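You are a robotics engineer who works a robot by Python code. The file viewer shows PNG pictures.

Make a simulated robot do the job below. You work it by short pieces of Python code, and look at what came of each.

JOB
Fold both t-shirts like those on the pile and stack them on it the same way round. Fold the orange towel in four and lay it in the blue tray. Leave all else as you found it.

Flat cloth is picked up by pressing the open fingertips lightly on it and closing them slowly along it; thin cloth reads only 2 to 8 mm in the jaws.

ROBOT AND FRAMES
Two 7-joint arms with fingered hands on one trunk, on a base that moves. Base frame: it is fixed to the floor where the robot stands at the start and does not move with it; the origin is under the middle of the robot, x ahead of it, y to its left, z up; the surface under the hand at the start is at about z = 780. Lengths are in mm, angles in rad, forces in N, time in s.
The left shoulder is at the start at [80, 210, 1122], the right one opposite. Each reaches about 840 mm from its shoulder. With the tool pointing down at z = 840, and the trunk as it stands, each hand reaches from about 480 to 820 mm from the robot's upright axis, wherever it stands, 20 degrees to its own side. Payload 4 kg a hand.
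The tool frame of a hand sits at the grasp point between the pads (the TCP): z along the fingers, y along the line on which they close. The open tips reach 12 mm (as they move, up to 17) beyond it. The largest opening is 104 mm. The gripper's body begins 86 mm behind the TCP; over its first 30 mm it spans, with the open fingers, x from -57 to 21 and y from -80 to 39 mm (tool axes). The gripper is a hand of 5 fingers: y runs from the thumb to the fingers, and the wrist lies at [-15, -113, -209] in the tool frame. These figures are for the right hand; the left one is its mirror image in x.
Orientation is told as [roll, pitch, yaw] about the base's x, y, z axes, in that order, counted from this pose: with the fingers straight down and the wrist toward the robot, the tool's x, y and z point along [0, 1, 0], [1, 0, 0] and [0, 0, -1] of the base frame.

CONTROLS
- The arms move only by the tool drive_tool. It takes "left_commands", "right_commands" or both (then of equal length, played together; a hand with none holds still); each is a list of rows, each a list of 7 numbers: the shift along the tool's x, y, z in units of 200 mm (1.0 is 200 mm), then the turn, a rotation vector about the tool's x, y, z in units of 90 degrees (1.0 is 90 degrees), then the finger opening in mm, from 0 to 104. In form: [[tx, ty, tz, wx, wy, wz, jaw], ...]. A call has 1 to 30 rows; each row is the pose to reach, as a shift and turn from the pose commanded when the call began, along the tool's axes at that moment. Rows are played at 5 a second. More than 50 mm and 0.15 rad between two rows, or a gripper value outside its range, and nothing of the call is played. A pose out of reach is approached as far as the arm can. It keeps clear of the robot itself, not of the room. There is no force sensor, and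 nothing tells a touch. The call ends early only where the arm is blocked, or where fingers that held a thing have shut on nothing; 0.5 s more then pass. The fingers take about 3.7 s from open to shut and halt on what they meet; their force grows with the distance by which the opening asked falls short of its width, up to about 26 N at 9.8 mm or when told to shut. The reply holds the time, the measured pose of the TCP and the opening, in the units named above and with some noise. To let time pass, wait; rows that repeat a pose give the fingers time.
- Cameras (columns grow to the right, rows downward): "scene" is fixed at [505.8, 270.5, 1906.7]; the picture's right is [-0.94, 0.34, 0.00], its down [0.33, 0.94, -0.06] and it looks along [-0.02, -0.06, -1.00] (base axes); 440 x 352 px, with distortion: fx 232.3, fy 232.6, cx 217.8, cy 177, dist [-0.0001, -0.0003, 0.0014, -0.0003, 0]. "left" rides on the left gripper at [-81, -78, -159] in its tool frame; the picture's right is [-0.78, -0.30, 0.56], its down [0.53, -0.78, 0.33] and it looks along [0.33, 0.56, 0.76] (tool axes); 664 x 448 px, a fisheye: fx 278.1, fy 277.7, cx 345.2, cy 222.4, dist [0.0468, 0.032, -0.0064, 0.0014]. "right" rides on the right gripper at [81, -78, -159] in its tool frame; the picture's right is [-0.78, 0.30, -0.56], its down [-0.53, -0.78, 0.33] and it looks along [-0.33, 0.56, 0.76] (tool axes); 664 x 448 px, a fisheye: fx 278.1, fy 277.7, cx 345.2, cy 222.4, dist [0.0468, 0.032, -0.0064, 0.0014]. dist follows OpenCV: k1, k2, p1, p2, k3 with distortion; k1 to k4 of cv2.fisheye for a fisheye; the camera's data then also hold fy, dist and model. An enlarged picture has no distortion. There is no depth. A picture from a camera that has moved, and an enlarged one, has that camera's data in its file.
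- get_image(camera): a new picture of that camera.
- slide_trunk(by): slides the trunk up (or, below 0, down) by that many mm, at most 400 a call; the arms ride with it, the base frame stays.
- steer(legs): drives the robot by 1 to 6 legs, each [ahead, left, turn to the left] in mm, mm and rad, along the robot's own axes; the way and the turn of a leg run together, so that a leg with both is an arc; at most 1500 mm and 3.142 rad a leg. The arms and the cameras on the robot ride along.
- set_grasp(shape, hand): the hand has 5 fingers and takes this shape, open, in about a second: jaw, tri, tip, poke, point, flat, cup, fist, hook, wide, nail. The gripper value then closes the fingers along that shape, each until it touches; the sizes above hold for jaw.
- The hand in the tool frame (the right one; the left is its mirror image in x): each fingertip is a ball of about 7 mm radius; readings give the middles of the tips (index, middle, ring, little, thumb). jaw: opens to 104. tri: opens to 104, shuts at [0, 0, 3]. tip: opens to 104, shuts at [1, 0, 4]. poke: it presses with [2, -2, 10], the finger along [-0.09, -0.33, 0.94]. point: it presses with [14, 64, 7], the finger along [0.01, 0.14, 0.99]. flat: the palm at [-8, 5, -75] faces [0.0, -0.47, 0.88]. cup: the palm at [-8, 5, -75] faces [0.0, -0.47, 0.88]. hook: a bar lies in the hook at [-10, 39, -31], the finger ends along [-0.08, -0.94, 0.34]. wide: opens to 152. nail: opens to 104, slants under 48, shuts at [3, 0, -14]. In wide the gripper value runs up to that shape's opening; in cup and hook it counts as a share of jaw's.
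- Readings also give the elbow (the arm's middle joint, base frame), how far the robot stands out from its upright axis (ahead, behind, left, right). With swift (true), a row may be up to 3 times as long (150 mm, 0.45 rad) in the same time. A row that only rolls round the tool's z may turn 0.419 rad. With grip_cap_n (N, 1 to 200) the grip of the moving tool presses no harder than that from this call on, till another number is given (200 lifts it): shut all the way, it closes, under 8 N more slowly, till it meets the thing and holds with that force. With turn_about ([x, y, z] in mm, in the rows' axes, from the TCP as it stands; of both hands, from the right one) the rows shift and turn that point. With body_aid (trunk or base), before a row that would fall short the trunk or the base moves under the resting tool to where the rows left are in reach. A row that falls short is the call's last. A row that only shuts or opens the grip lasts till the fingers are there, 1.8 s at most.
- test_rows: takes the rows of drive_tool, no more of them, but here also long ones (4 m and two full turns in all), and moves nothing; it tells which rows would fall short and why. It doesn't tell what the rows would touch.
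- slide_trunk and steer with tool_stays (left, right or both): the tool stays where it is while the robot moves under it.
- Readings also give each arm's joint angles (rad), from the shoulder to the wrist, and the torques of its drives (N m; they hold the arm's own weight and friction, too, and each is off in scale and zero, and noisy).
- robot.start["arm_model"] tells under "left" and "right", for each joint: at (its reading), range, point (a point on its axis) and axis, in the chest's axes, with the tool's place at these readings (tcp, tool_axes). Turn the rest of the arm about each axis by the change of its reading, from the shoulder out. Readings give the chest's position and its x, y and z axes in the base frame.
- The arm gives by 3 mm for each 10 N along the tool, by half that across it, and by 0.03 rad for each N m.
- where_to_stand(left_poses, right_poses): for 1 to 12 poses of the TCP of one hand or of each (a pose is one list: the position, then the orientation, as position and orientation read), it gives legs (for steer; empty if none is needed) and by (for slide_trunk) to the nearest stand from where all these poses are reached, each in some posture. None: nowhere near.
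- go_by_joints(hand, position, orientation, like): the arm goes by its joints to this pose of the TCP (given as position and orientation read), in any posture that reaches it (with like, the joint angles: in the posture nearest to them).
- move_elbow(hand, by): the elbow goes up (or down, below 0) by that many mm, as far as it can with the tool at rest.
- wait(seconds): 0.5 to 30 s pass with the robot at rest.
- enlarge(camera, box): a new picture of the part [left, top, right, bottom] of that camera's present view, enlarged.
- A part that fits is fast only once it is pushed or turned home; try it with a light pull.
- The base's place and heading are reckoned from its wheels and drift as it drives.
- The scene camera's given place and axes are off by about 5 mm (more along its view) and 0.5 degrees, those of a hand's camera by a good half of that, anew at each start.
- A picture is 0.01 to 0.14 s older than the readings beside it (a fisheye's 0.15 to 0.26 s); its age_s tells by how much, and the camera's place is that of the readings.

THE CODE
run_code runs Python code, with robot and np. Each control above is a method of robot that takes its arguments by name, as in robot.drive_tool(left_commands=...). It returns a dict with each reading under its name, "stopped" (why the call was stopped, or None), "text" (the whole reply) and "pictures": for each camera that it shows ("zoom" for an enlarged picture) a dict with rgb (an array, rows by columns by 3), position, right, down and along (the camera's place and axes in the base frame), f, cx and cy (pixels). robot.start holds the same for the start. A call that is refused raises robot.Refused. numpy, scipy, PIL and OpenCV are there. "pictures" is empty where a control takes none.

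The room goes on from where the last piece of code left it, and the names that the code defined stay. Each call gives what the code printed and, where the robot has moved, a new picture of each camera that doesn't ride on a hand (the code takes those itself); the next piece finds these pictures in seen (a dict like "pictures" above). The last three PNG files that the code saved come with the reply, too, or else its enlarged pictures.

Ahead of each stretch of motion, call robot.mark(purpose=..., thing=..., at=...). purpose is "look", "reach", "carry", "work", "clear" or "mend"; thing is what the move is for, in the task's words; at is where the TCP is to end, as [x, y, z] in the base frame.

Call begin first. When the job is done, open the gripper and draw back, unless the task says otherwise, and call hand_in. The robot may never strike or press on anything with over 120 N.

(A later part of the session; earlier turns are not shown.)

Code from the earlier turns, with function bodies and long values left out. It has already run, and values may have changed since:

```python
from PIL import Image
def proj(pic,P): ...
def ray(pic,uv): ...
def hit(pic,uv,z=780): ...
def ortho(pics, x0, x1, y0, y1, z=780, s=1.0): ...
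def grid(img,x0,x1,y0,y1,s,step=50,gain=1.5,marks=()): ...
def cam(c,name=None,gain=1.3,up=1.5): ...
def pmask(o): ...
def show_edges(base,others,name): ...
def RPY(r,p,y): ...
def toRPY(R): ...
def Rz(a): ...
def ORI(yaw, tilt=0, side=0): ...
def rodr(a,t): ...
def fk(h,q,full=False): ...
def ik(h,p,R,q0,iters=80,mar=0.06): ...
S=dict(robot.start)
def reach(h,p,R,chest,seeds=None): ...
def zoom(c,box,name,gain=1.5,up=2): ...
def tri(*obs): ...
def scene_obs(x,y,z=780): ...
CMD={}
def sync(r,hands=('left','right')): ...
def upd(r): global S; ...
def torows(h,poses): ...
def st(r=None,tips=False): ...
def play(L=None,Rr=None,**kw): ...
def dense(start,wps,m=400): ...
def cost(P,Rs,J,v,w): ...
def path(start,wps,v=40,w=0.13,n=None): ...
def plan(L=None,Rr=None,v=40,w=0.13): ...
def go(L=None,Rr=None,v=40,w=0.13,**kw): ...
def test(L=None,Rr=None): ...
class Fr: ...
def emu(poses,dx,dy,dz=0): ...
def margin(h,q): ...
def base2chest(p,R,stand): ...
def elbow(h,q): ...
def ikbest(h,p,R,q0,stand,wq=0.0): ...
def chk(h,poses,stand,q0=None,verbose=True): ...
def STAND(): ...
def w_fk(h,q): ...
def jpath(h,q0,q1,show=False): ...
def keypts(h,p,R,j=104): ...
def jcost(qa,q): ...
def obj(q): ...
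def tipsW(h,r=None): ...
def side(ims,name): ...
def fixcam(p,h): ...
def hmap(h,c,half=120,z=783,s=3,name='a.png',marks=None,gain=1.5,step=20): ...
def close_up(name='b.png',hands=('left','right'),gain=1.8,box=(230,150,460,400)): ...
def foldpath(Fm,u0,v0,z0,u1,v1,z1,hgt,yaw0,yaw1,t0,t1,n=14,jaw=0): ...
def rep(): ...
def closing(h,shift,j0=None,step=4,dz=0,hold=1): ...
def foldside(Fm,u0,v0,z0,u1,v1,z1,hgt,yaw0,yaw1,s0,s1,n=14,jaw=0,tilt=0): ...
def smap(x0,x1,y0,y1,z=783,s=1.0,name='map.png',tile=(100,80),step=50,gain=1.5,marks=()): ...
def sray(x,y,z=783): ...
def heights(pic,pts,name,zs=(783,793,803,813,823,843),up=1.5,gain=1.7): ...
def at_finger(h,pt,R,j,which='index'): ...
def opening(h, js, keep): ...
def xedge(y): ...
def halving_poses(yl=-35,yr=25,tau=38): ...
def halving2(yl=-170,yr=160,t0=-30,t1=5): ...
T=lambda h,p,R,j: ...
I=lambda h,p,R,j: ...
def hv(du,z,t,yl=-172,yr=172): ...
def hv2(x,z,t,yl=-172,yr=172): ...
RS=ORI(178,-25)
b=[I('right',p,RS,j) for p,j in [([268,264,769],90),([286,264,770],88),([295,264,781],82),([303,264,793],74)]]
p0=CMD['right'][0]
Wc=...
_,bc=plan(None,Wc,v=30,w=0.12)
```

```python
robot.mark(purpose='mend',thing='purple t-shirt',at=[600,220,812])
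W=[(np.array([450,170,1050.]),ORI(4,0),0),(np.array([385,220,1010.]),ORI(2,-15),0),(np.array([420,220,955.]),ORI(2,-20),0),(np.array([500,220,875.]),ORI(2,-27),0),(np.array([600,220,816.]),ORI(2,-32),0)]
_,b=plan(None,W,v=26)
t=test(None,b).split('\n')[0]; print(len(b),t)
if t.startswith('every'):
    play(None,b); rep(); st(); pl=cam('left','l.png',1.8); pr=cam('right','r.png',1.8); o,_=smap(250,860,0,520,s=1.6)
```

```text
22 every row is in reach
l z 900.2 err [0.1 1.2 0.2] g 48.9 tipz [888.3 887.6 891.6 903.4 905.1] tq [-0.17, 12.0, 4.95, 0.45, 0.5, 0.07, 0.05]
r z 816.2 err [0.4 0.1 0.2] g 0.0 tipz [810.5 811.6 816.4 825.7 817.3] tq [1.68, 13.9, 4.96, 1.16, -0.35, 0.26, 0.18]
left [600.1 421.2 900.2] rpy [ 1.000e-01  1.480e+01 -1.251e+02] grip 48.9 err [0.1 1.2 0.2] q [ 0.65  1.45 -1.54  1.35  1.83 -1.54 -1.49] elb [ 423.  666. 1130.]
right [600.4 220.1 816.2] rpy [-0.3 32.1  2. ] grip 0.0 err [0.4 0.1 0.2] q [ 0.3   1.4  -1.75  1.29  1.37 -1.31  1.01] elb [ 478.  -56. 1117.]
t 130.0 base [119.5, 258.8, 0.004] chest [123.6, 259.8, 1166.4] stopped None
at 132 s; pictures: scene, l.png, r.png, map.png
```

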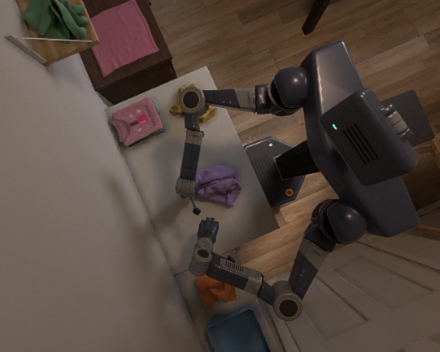

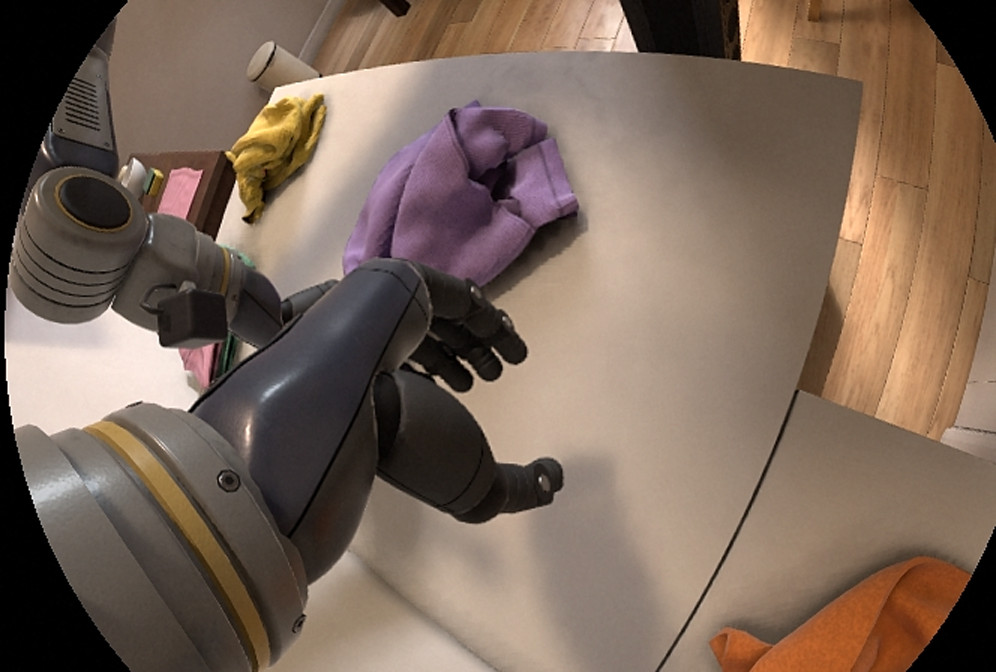

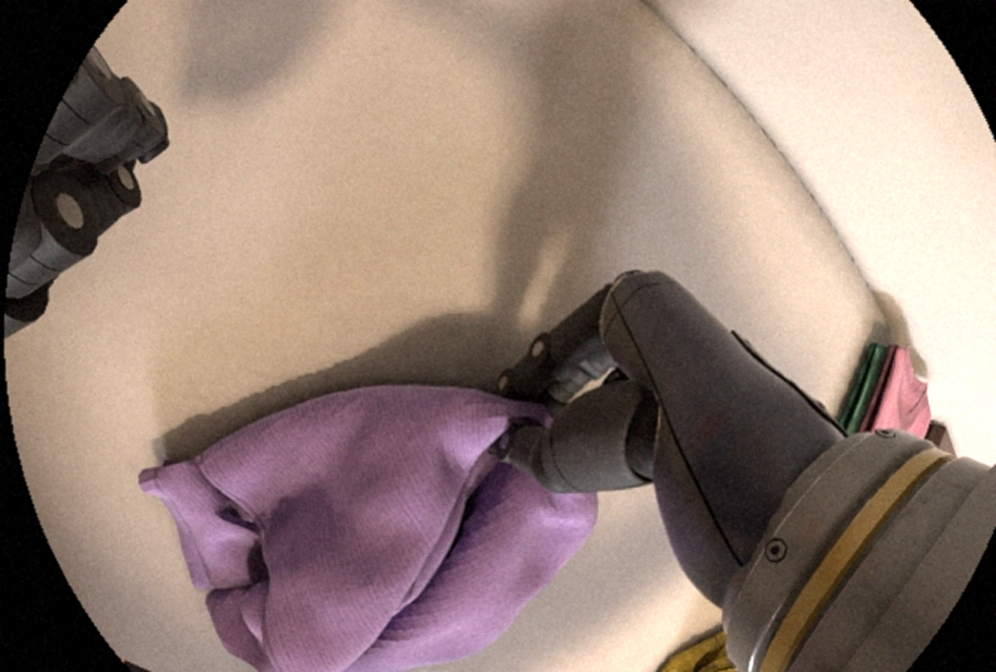

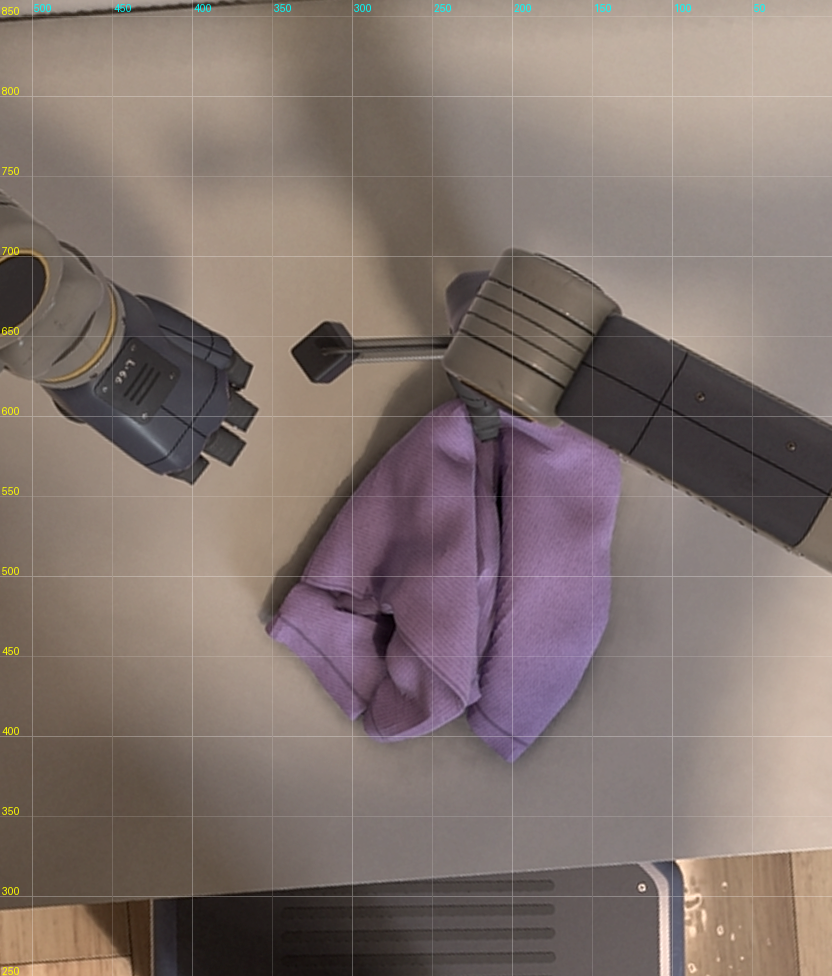

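```python
o,_=smap(360,640,110,380,s=3.6,tile=(74,59),name='a.png',gain=1.9,step=20)
z1=zoom('left',[215,50,400,205],'b.png',gain=2.0,up=1.5)
z2=zoom('right',[70,240,410,448],'c.png',gain=1.6,up=1.5)
```

```text
at 134 s; pictures: a.png, b.png, c.png
```

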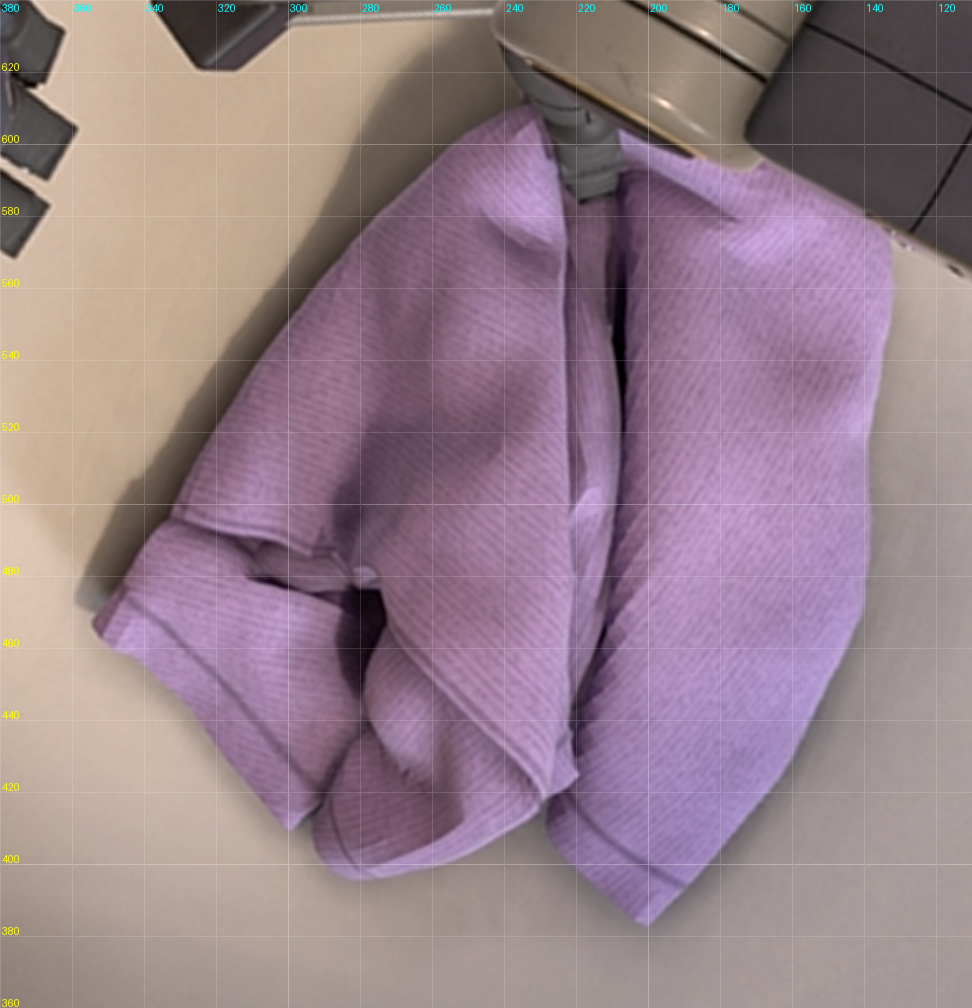

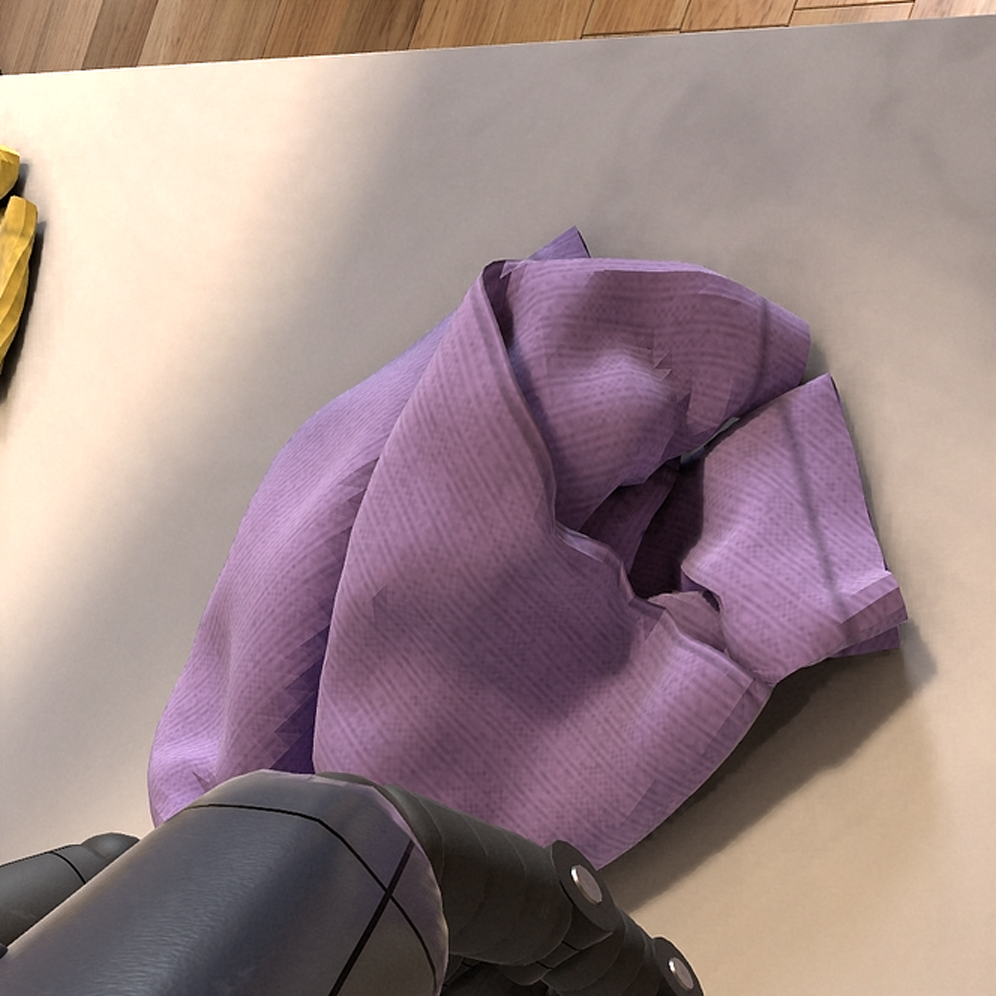

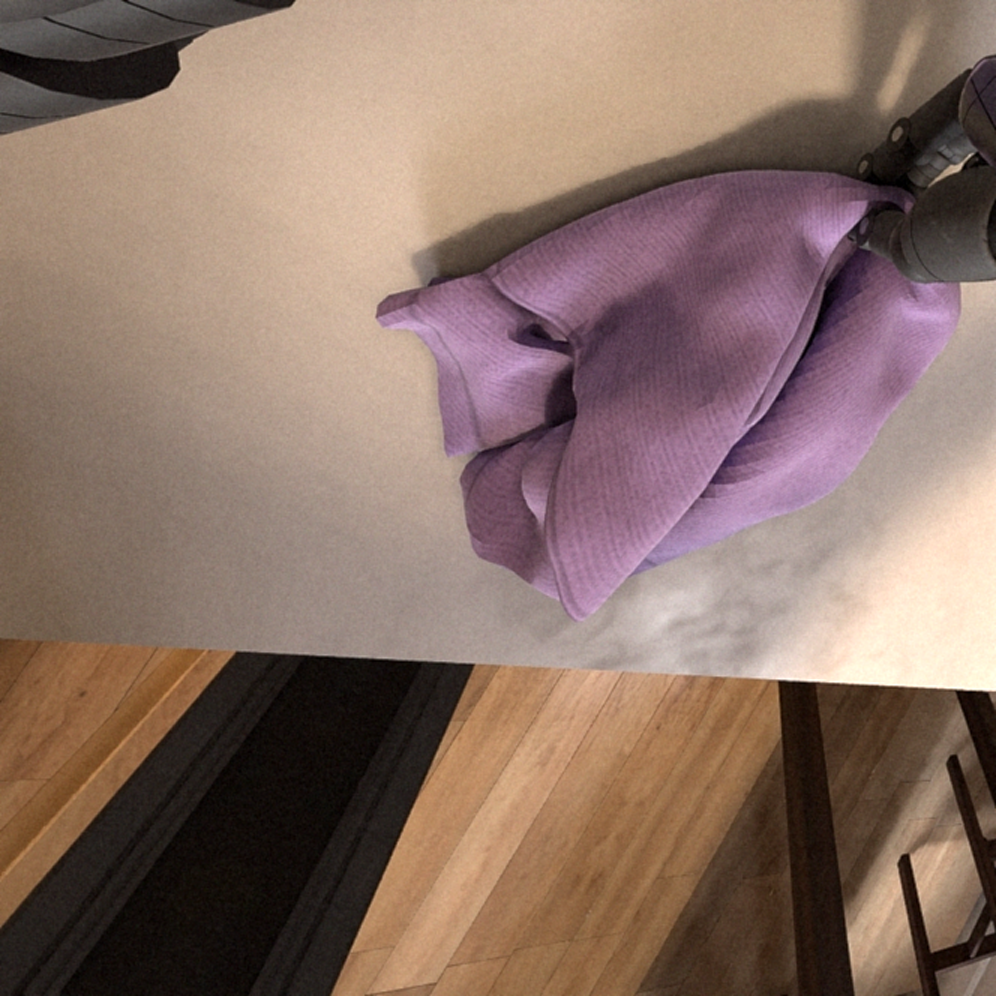

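```python
fixcam(z1,'left'); fixcam(z2,'right')
def tri2(*obs):
    A=np.zeros((3,3));b=np.zeros(3); L=[]
    for ob in obs:
        if len(ob)==2 and not isinstance(ob[0],dict): o,d=sray(*ob)
        else: p,uv,up=ob; o=np.array(p['position']); d=ray(p,(uv[0]/up,uv[1]/up))
        M=np.eye(3)-np.outer(d,d); A+=M; b+=M@o; L.append((o,d))
    X=np.linalg.solve(A,b); return X.round(1),[round(float(np.linalg.norm(np.cross(X-o,d))),1) for o,d in L]
print('cuff top',tri2((410,300),(z1,(830,375),1.5),(z2,(447,455),1.5)))
print('cuff low',tri2((465,354),(z1,(905,615),1.5),(z2,(378,318),1.5)))
print('armpit',tri2((497,332),(z1,(770,688),1.5),(z2,(485,275),1.5)))
print('other corner',tri2((384,201),(z1,(577,227),1.5)))
print('seam bend',tri2((419,228),(z1,(485,270),1.5),(z2,(578,618),1.5)))
print('hem',tri2((403,292),(z1,(808,325),1.5),(z2,(462,485),1.5)))
```

```text
cuff top (array([411.7, 300.8, 787.5]), [1.6, 2.1, 1.6])
cuff low (array([467.2, 352.2, 797.8]), [1.7, 5.0, 3.8])
armpit (array([497.8, 330.7, 804.3]), [0.5, 1.7, 1.3])
other corner (array([385.4, 201.3, 792. ]), [0.4, 0.4])
seam bend (array([426. , 231.6, 843.8]), [2.7, 3.5, 3.0])
hem (array([403.8, 291. , 791.3]), [0.8, 0.3, 1.0])
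at 134 s; pictures: none, as the robot has not moved
```

```python
robot.mark(purpose='mend',thing='purple t-shirt',at=[447,316,792])
b=opening('right',(10,20,30),-1)
Rp=ORI(43,2); Pp=np.array([447,316,792.])
b+=path(b[-1],[(b[-1][0]+[28,0,22],ORI(2,-28),34),(np.array([600,240,890.]),ORI(12,-15),40),(np.array([480,305,880.]),ORI(38,0),46),(Pp+[0,0,35],Rp,46),(Pp+[0,0,8],Rp,46)],v=35)
b+=[(Pp,Rp,46)]
a=path(CMD['left'],[(np.array([590,500,920.]),ORI(-80,-5),56)],n=len(b)//2)
t=test(a,b).split('\n')[0]; print(len(b),t)
if t.startswith('every'):
    play(a,b); rep(); close_up('a.png',hands=('right',)); pl=cam('left','l.png',1.8)
```

```text
15 every row is in reach
l z 919.3 err [ 0.   0.2 -0.7] g 54.9 tipz [912.3 912.  915.9 927.5 919.1] tq [-0.39, 10.4, 5.1, 0.63, 0.47, 0.47, 0.06]
r z 794.2 err [-0.4  1.   2.2] g 46.0 tipz [791.3 791.3 794.8 807.7 790.4] tq [1.17, 7.24, 2.46, 2.04, -0.3, 0.05, 0.12]
at 138 s; pictures: scene, a.png, l.png
```

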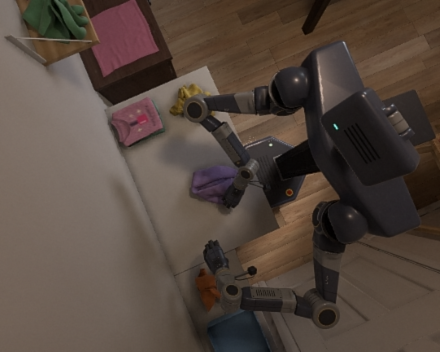

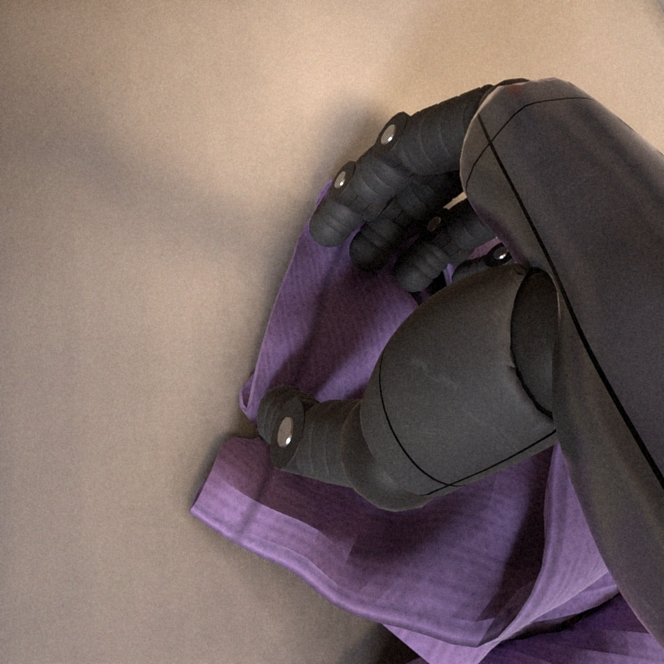

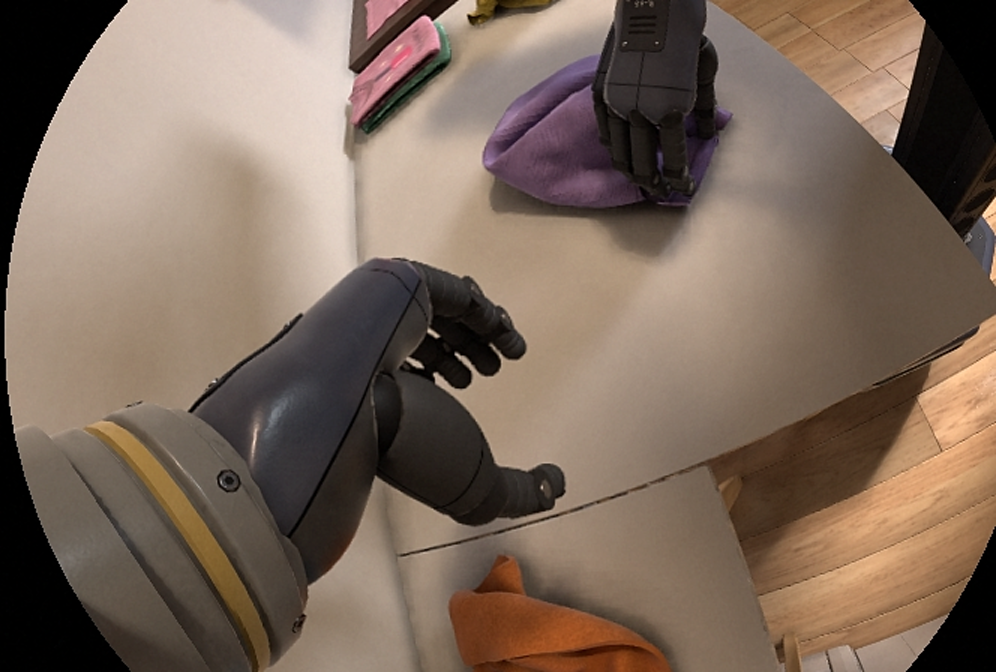

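```python
robot.mark(purpose='mend',thing='purple t-shirt',at=[540,300,1340])
play(None,closing('right',[0,0,0])); rep()
W=[(np.array([450,320,860.]),ORI(45,5),0),(np.array([490,320,1050.]),ORI(60,25),0),(np.array([540,300,1340.]),ORI(70,50),0)]
_,b=plan(None,W,v=40)
t=test(None,b).split('\n')[0]; print(len(b),t)
if t.startswith('every'):
    play(None,b); robot.wait(seconds=0.6); rep(); st(); pl=cam('left','l.png',1.8); pr=cam('right','r.png',1.8)
```

```text
l z 919.4 err [ 0.1  0.3 -0.6] g 54.9 tipz [912.4 912.1 916.  927.6 919.2] tq [-0.3, 10.81, 5.16, 0.66, 0.56, 0.43, 0.02]
r z 792.9 err [ 0.1 -0.1  0.9] g 12.5 tipz [790.2 791.1 792.4 805.2 792. ] tq [1.01, 8.21, 3.41, 3.29, -0.37, 0.12, 0.13]
14 every row is in reach
l z 919.5 err [ 0.1 -0.2 -0.5] g 54.9 tipz [912.5 912.2 916.1 927.7 919.3] tq [-0.41, 10.61, 5.24, 0.36, 0.54, 0.39, 0.0]
r z 1340.3 err [0.3 0.1 0.3] g 11.2 tipz [1347.1 1347.3 1347.  1355.9 1336. ] tq [1.23, 9.03, 4.83, -2.3, -0.18, 1.53, 0.2]
left [590.1 499.8 919.5] rpy [ -0.1   5.  -80.2] grip 54.9 err [ 0.1 -0.2 -0.5] q [ 1.07  1.39 -1.48  1.52  1.85 -1.34 -1.  ] elb [ 323.  738. 1111.]
right [ 540.3  300.1 1340.3] rpy [ -0.2 -49.8  69.9] grip 11.2 err [0.3 0.1 0.3] q [ 0.72  1.75 -0.81  1.76  1.91 -0.74  0.05] elb [ 416. -156. 1207.]
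t 145.6 base [119.5, 258.8, 0.004] chest [122.7, 259.6, 1166.1] stopped None
at 147 s; pictures: scene, l.png, r.png
```

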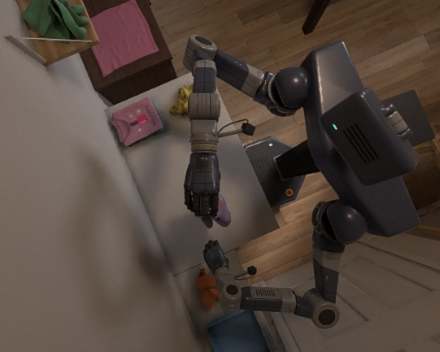

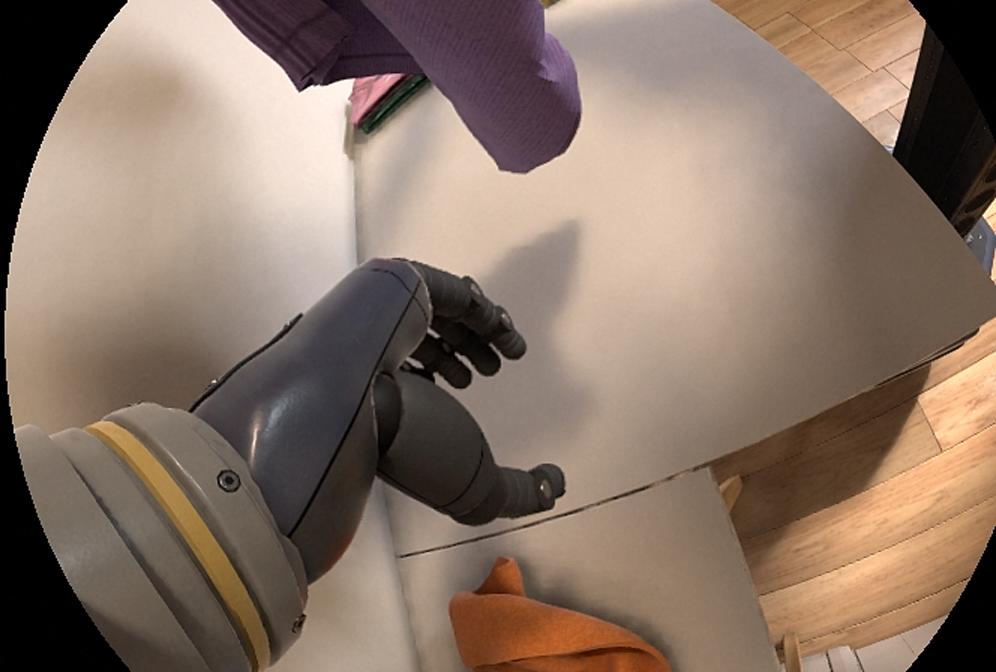

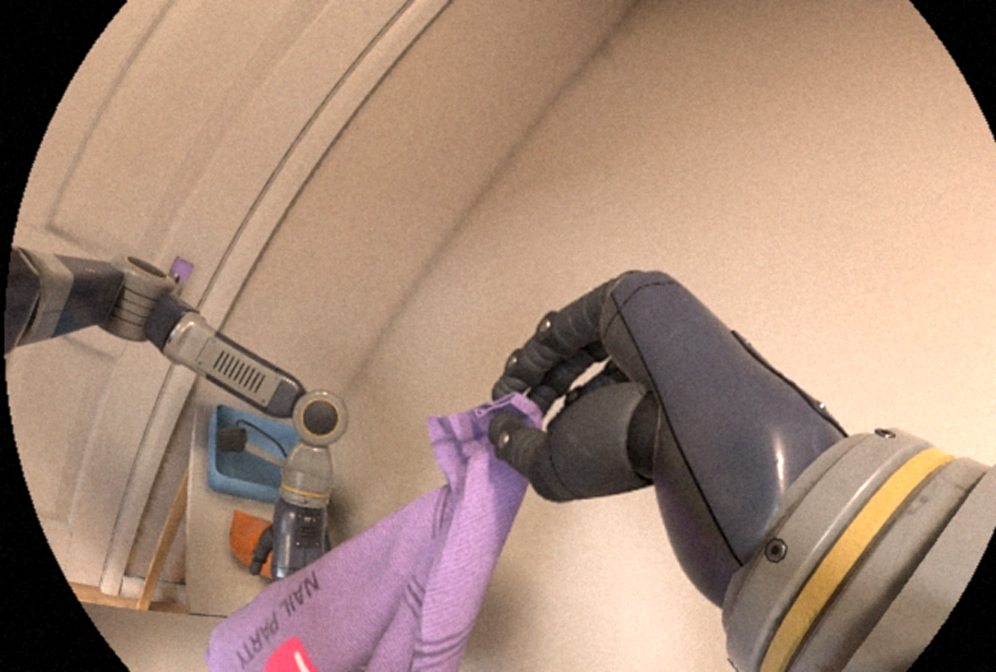

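```python
robot.mark(purpose='reach',thing='purple t-shirt',at=[580,500,950])
a,_=plan([(np.array([570,500,950.]),ORI(-88,45),56)])
t=test(a).split('\n')[0]; print(len(a),t)
if t.startswith('every'):
    play(a); st(); pl=cam('left','l.png',1.8); z3=zoom('scene',[165,160,255,232],'c.png',gain=2.0,up=2)
```

```text
7 every row is in reach
left [570.4 500.3 949.9] rpy [  0.3 -45.4 -88.3] grip 54.9 err [ 0.4  0.3 -0.1] q [ 1.18  1.   -1.26  1.16  2.37 -1.66 -1.57] elb [276. 707. 999.]
right [ 540.1  300.4 1339.8] rpy [ -0.2 -49.7  69.9] grip 11.2 err [ 0.1  0.4 -0.2] q [ 0.72  1.75 -0.81  1.76  1.91 -0.74  0.05] elb [ 416. -157. 1206.]
t 149.0 base [119.5, 258.8, 0.004] chest [122.6, 259.9, 1166.0] stopped None
at 149 s; pictures: scene, l.png, c.png
```

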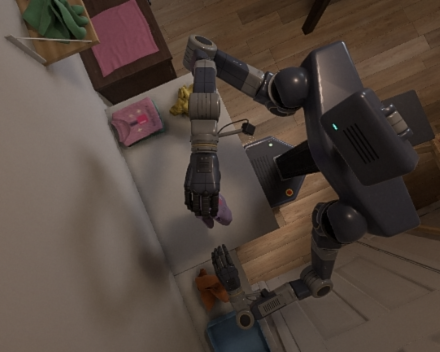

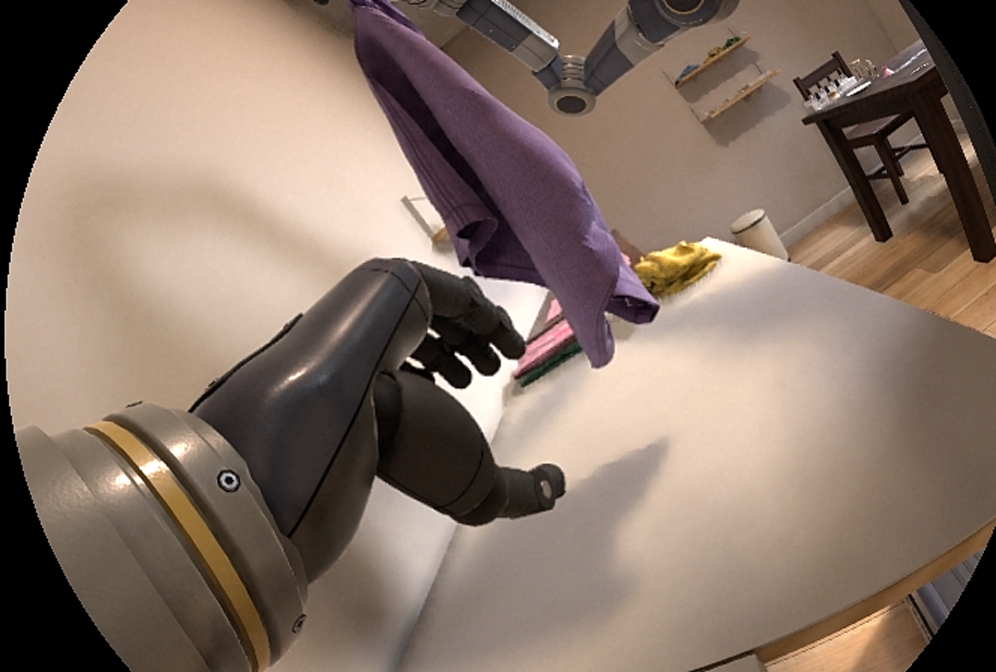

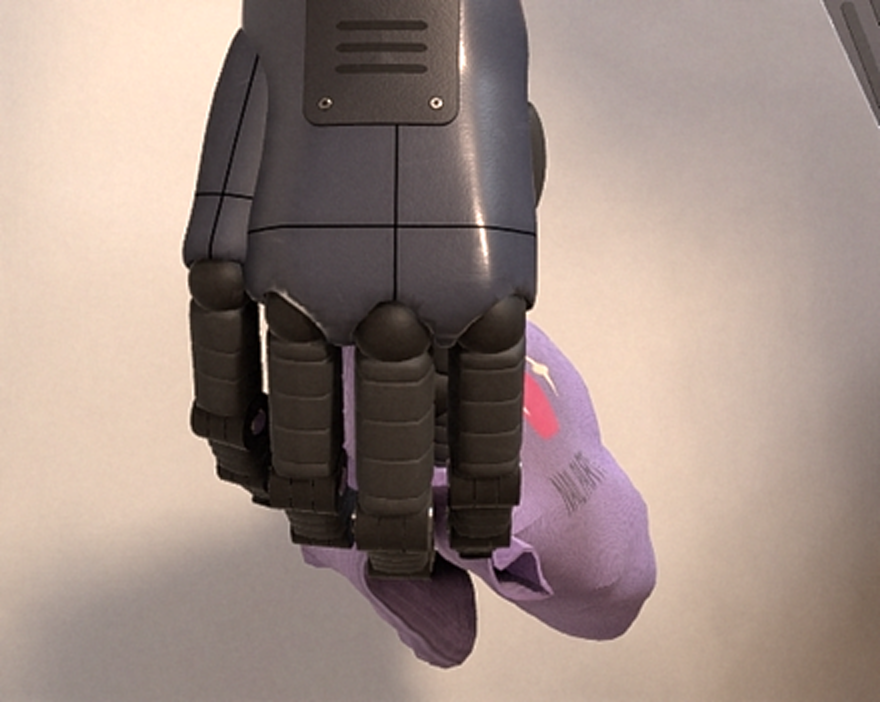

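```python
z1=fixcam(zoom('left',[220,0,460,250],'a.png',gain=2.2,up=1.6),'left')
z2=fixcam(zoom('left',[280,110,450,250],'b.png',gain=2.6,up=1.5),'left')
```

```text
at 149 s; pictures: a.png, b.png
```

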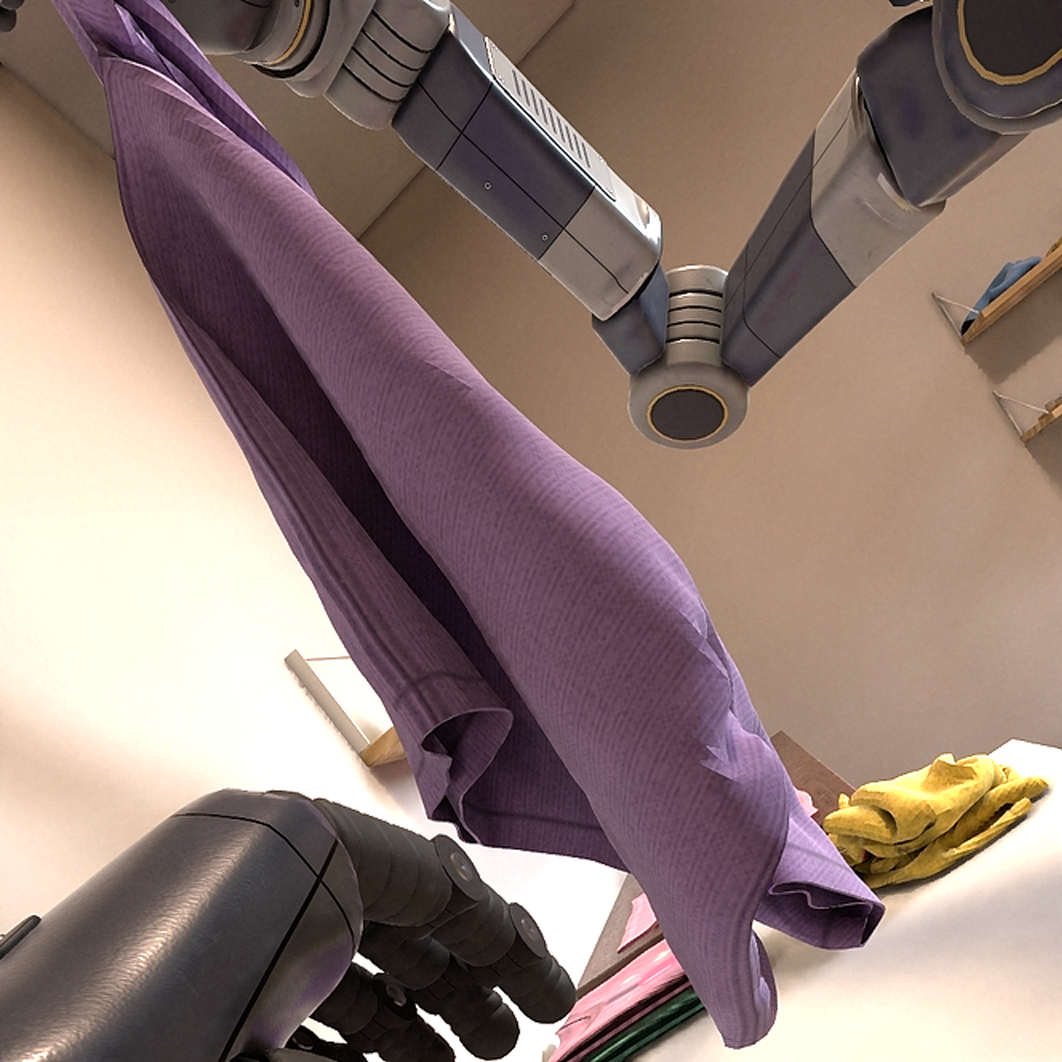

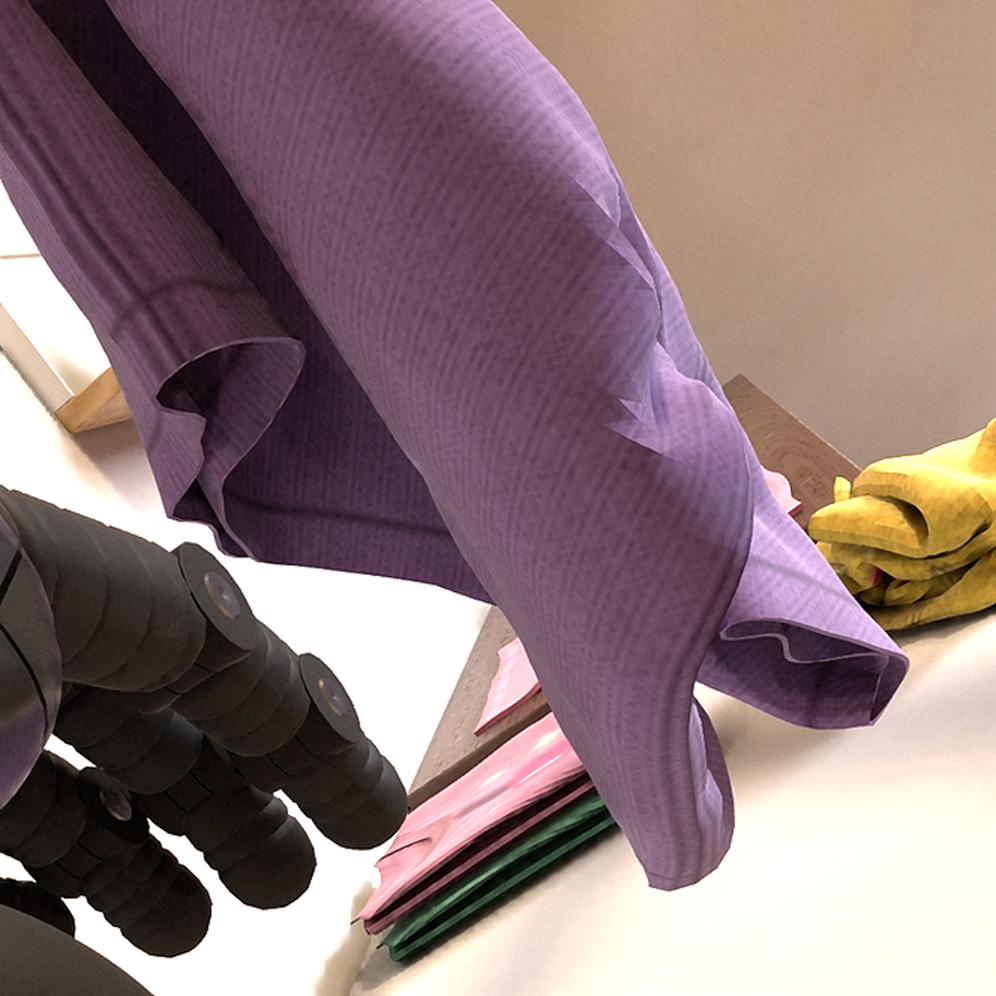

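```python
robot.mark(purpose='mend',thing='purple t-shirt',at=[590,110,1040])
a,b=plan([(np.array([560,545,930.]),ORI(-88,10),56)],[(np.array([600,330,1320.]),ORI(25,45),0),(np.array([620,340,1270.]),ORI(0,40),0)],v=35,w=0.11)
b2=path(b[-1],[(np.array([620,280,1190.]),ORI(0,35),0),(np.array([615,110,1040.]),ORI(0,20),0)],v=30)
t=test(a,b+b2).split('\n')[0]; print(len(b),t)
if t.startswith('every'):
    play(a,b+b2); rep(); pl=cam('left','l.png',1.8); o,_=smap(300,860,0,560,s=1.7)
```

```text
12 every row is in reach
l z 929.5 err [ 0.3  0.2 -0.5] g 54.9 tipz [931.8 931.6 935.6 947.7 919.9] tq [-0.47, 11.01, 4.81, 1.2, 0.93, 0.19, 0.0]
r z 1040.7 err [-0.1 -0.2  0.7] g 11.2 tipz [1041.8 1041.6 1043.2 1055.2 1038.3] tq [0.88, 9.83, 4.82, 0.33, -1.14, 0.4, 0.11]
at 156 s; pictures: scene, l.png, map.png
```

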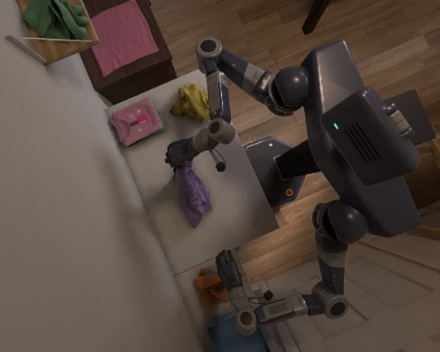

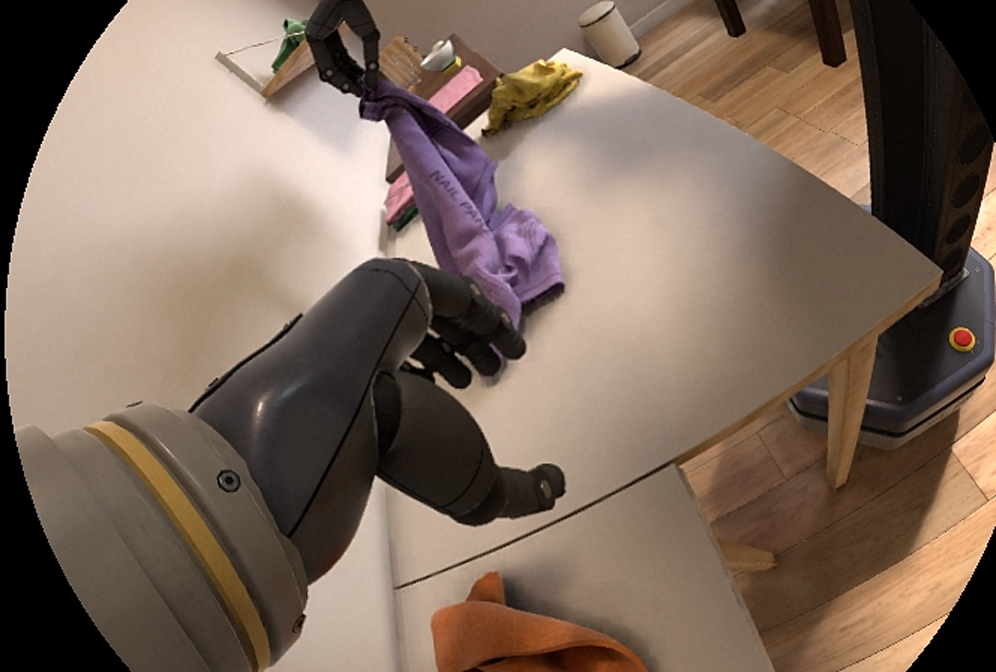

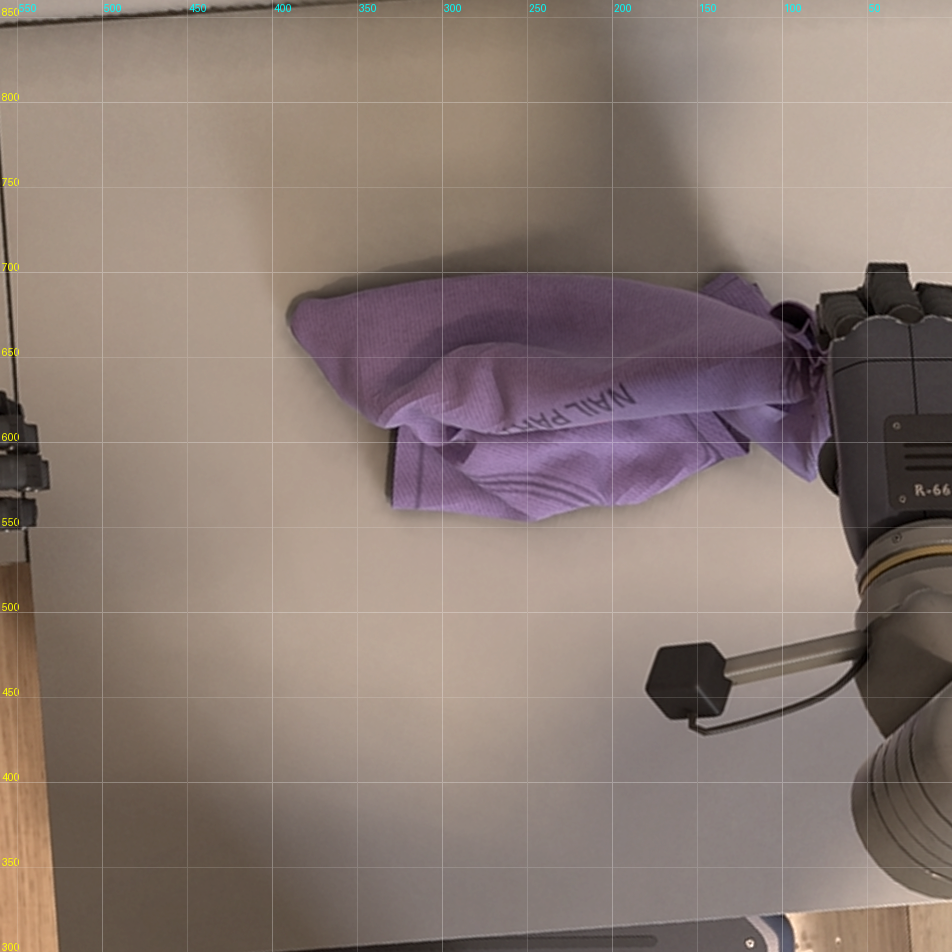

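```python
robot.mark(purpose='mend',thing='purple t-shirt',at=[574,292,792])
Rp=ORI(-90,1); Pp=np.array([574,292,791.])
a=path(CMD['left'],[(Pp+[0,40,85],Rp,48),(Pp+[0,2,35],Rp,48),(Pp+[0,0,8],Rp,48)],v=35)+[(Pp,Rp,48)]
t=test(a).split('\n')[0]; print(len(a),t)
if t.startswith('every'):
    play(a); rep(); im1=Image.fromarray((robot.enlarge(camera='left',box=[230,150,460,400])['pictures']['zoom']['rgb']*1.8).clip(0,255).astype(np.uint8))
    play(closing('left',[0,0,0])); rep(); im2=Image.fromarray((robot.enlarge(camera='left',box=[230,150,460,400])['pictures']['zoom']['rgb']*1.8).clip(0,255).astype(np.uint8))
    side([im1,im2],'a.png')
```

```text
10 every row is in reach
l z 794.6 err [ 0.3 -1.6  3.6] g 48.4 tipz [791.  791.1 795.5 807.5 791.4] tq [-0.63, 7.95, 2.11, 0.97, -0.22, -0.04, 0.0]
r z 1040.7 err [-0.8 -0.9  0.7] g 11.2 tipz [1041.8 1041.6 1043.2 1055.2 1038.3] tq [1.02, 8.93, 4.52, 0.06, -1.34, 0.53, 0.09]
l z 793.8 err [ 0.1 -2.9  2.8] g 14.8 tipz [790.9 790.4 794.1 806.2 792.8] tq [0.54, 9.12, 2.45, 0.6, -0.42, -0.25, 0.02]
r z 1040.5 err [-0.4 -1.2  0.5] g 11.2 tipz [1041.6 1041.4 1043.  1055.  1038.1] tq [1.26, 9.52, 4.76, 0.35, -1.34, 0.44, 0.14]
at 162 s; pictures: scene, a.png
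```

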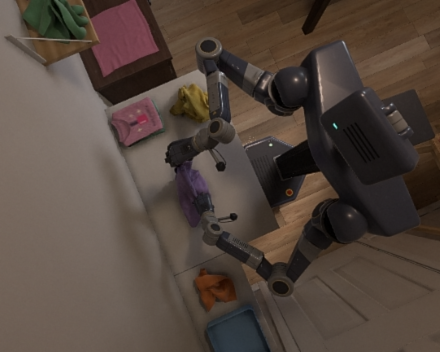

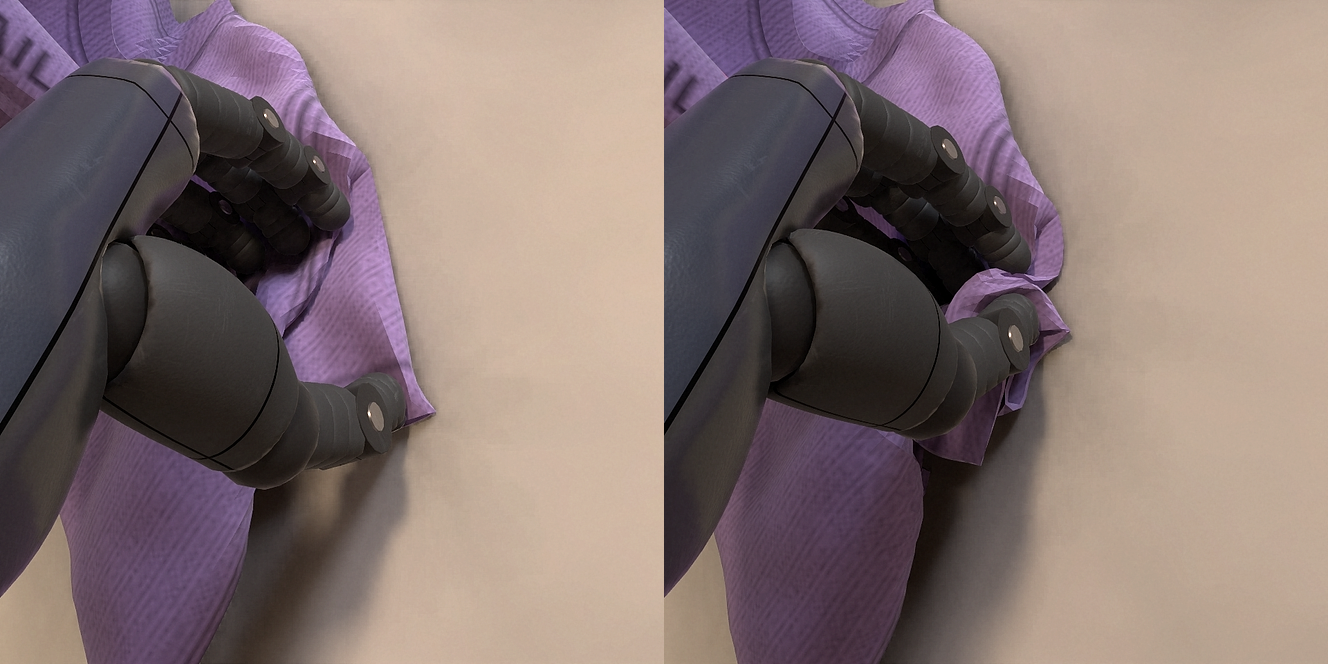

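```python
robot.mark(purpose='mend',thing='purple t-shirt',at=[480,470,1260])
a,b=plan([(np.array([570,310,900.]),ORI(-88,5),0),(np.array([540,390,1100.]),ORI(-80,20),0),(np.array([490,470,1260.]),ORI(-70,35),0)],
         [(np.array([590,95,1110.]),ORI(15,22),0),(np.array([540,75,1190.]),ORI(35,28),0),(np.array([490,60,1260.]),ORI(55,35),0)],v=35)
t=test(a,b).split('\n')[0]; print(len(a),t)
if t.startswith('every'):
    play(a,b); rep(); st(); pl=cam('left','l.png',1.8); pr=cam('right','r.png',1.8); z3=zoom('scene',[150,90,310,260],'c.png',gain=2.0,up=2)
```

```text
15 every row is in reach
l z 1259.7 err [-1.   0.7 -0.3] g 5.7 tipz [1262.7 1262.8 1261.5 1272.1 1253.4] tq [0.04, 9.95, 3.9, -2.4, 0.55, 1.06, 0.0]
r z 1260.3 err [-0.5  0.4  0.3] g 10.1 tipz [1264.3 1264.4 1264.4 1275.9 1257. ] tq [1.13, 9.2, 3.18, -1.67, -0.06, 1.38, 0.18]
left [ 489.   470.7 1259.7] rpy [ -0.1 -34.9 -69.9] grip 5.7 err [-1.   0.7 -0.3] q [ 1.34  1.52 -0.7   1.7   2.46 -1.41 -0.52] elb [ 253.  763. 1139.]
right [ 489.5   60.4 1260.3] rpy [  0.  -34.8  55. ] grip 10.1 err [-0.5  0.4  0.3] q [ 1.24  1.4  -0.45  1.9   2.08 -1.44 -0.1 ] elb [ 288. -230. 1102.]
t 165.9 base [119.5, 258.8, 0.004] chest [121.6, 259.2, 1169.5] stopped None
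at 167 s; pictures: scene, l.png, r.png, c.png
```

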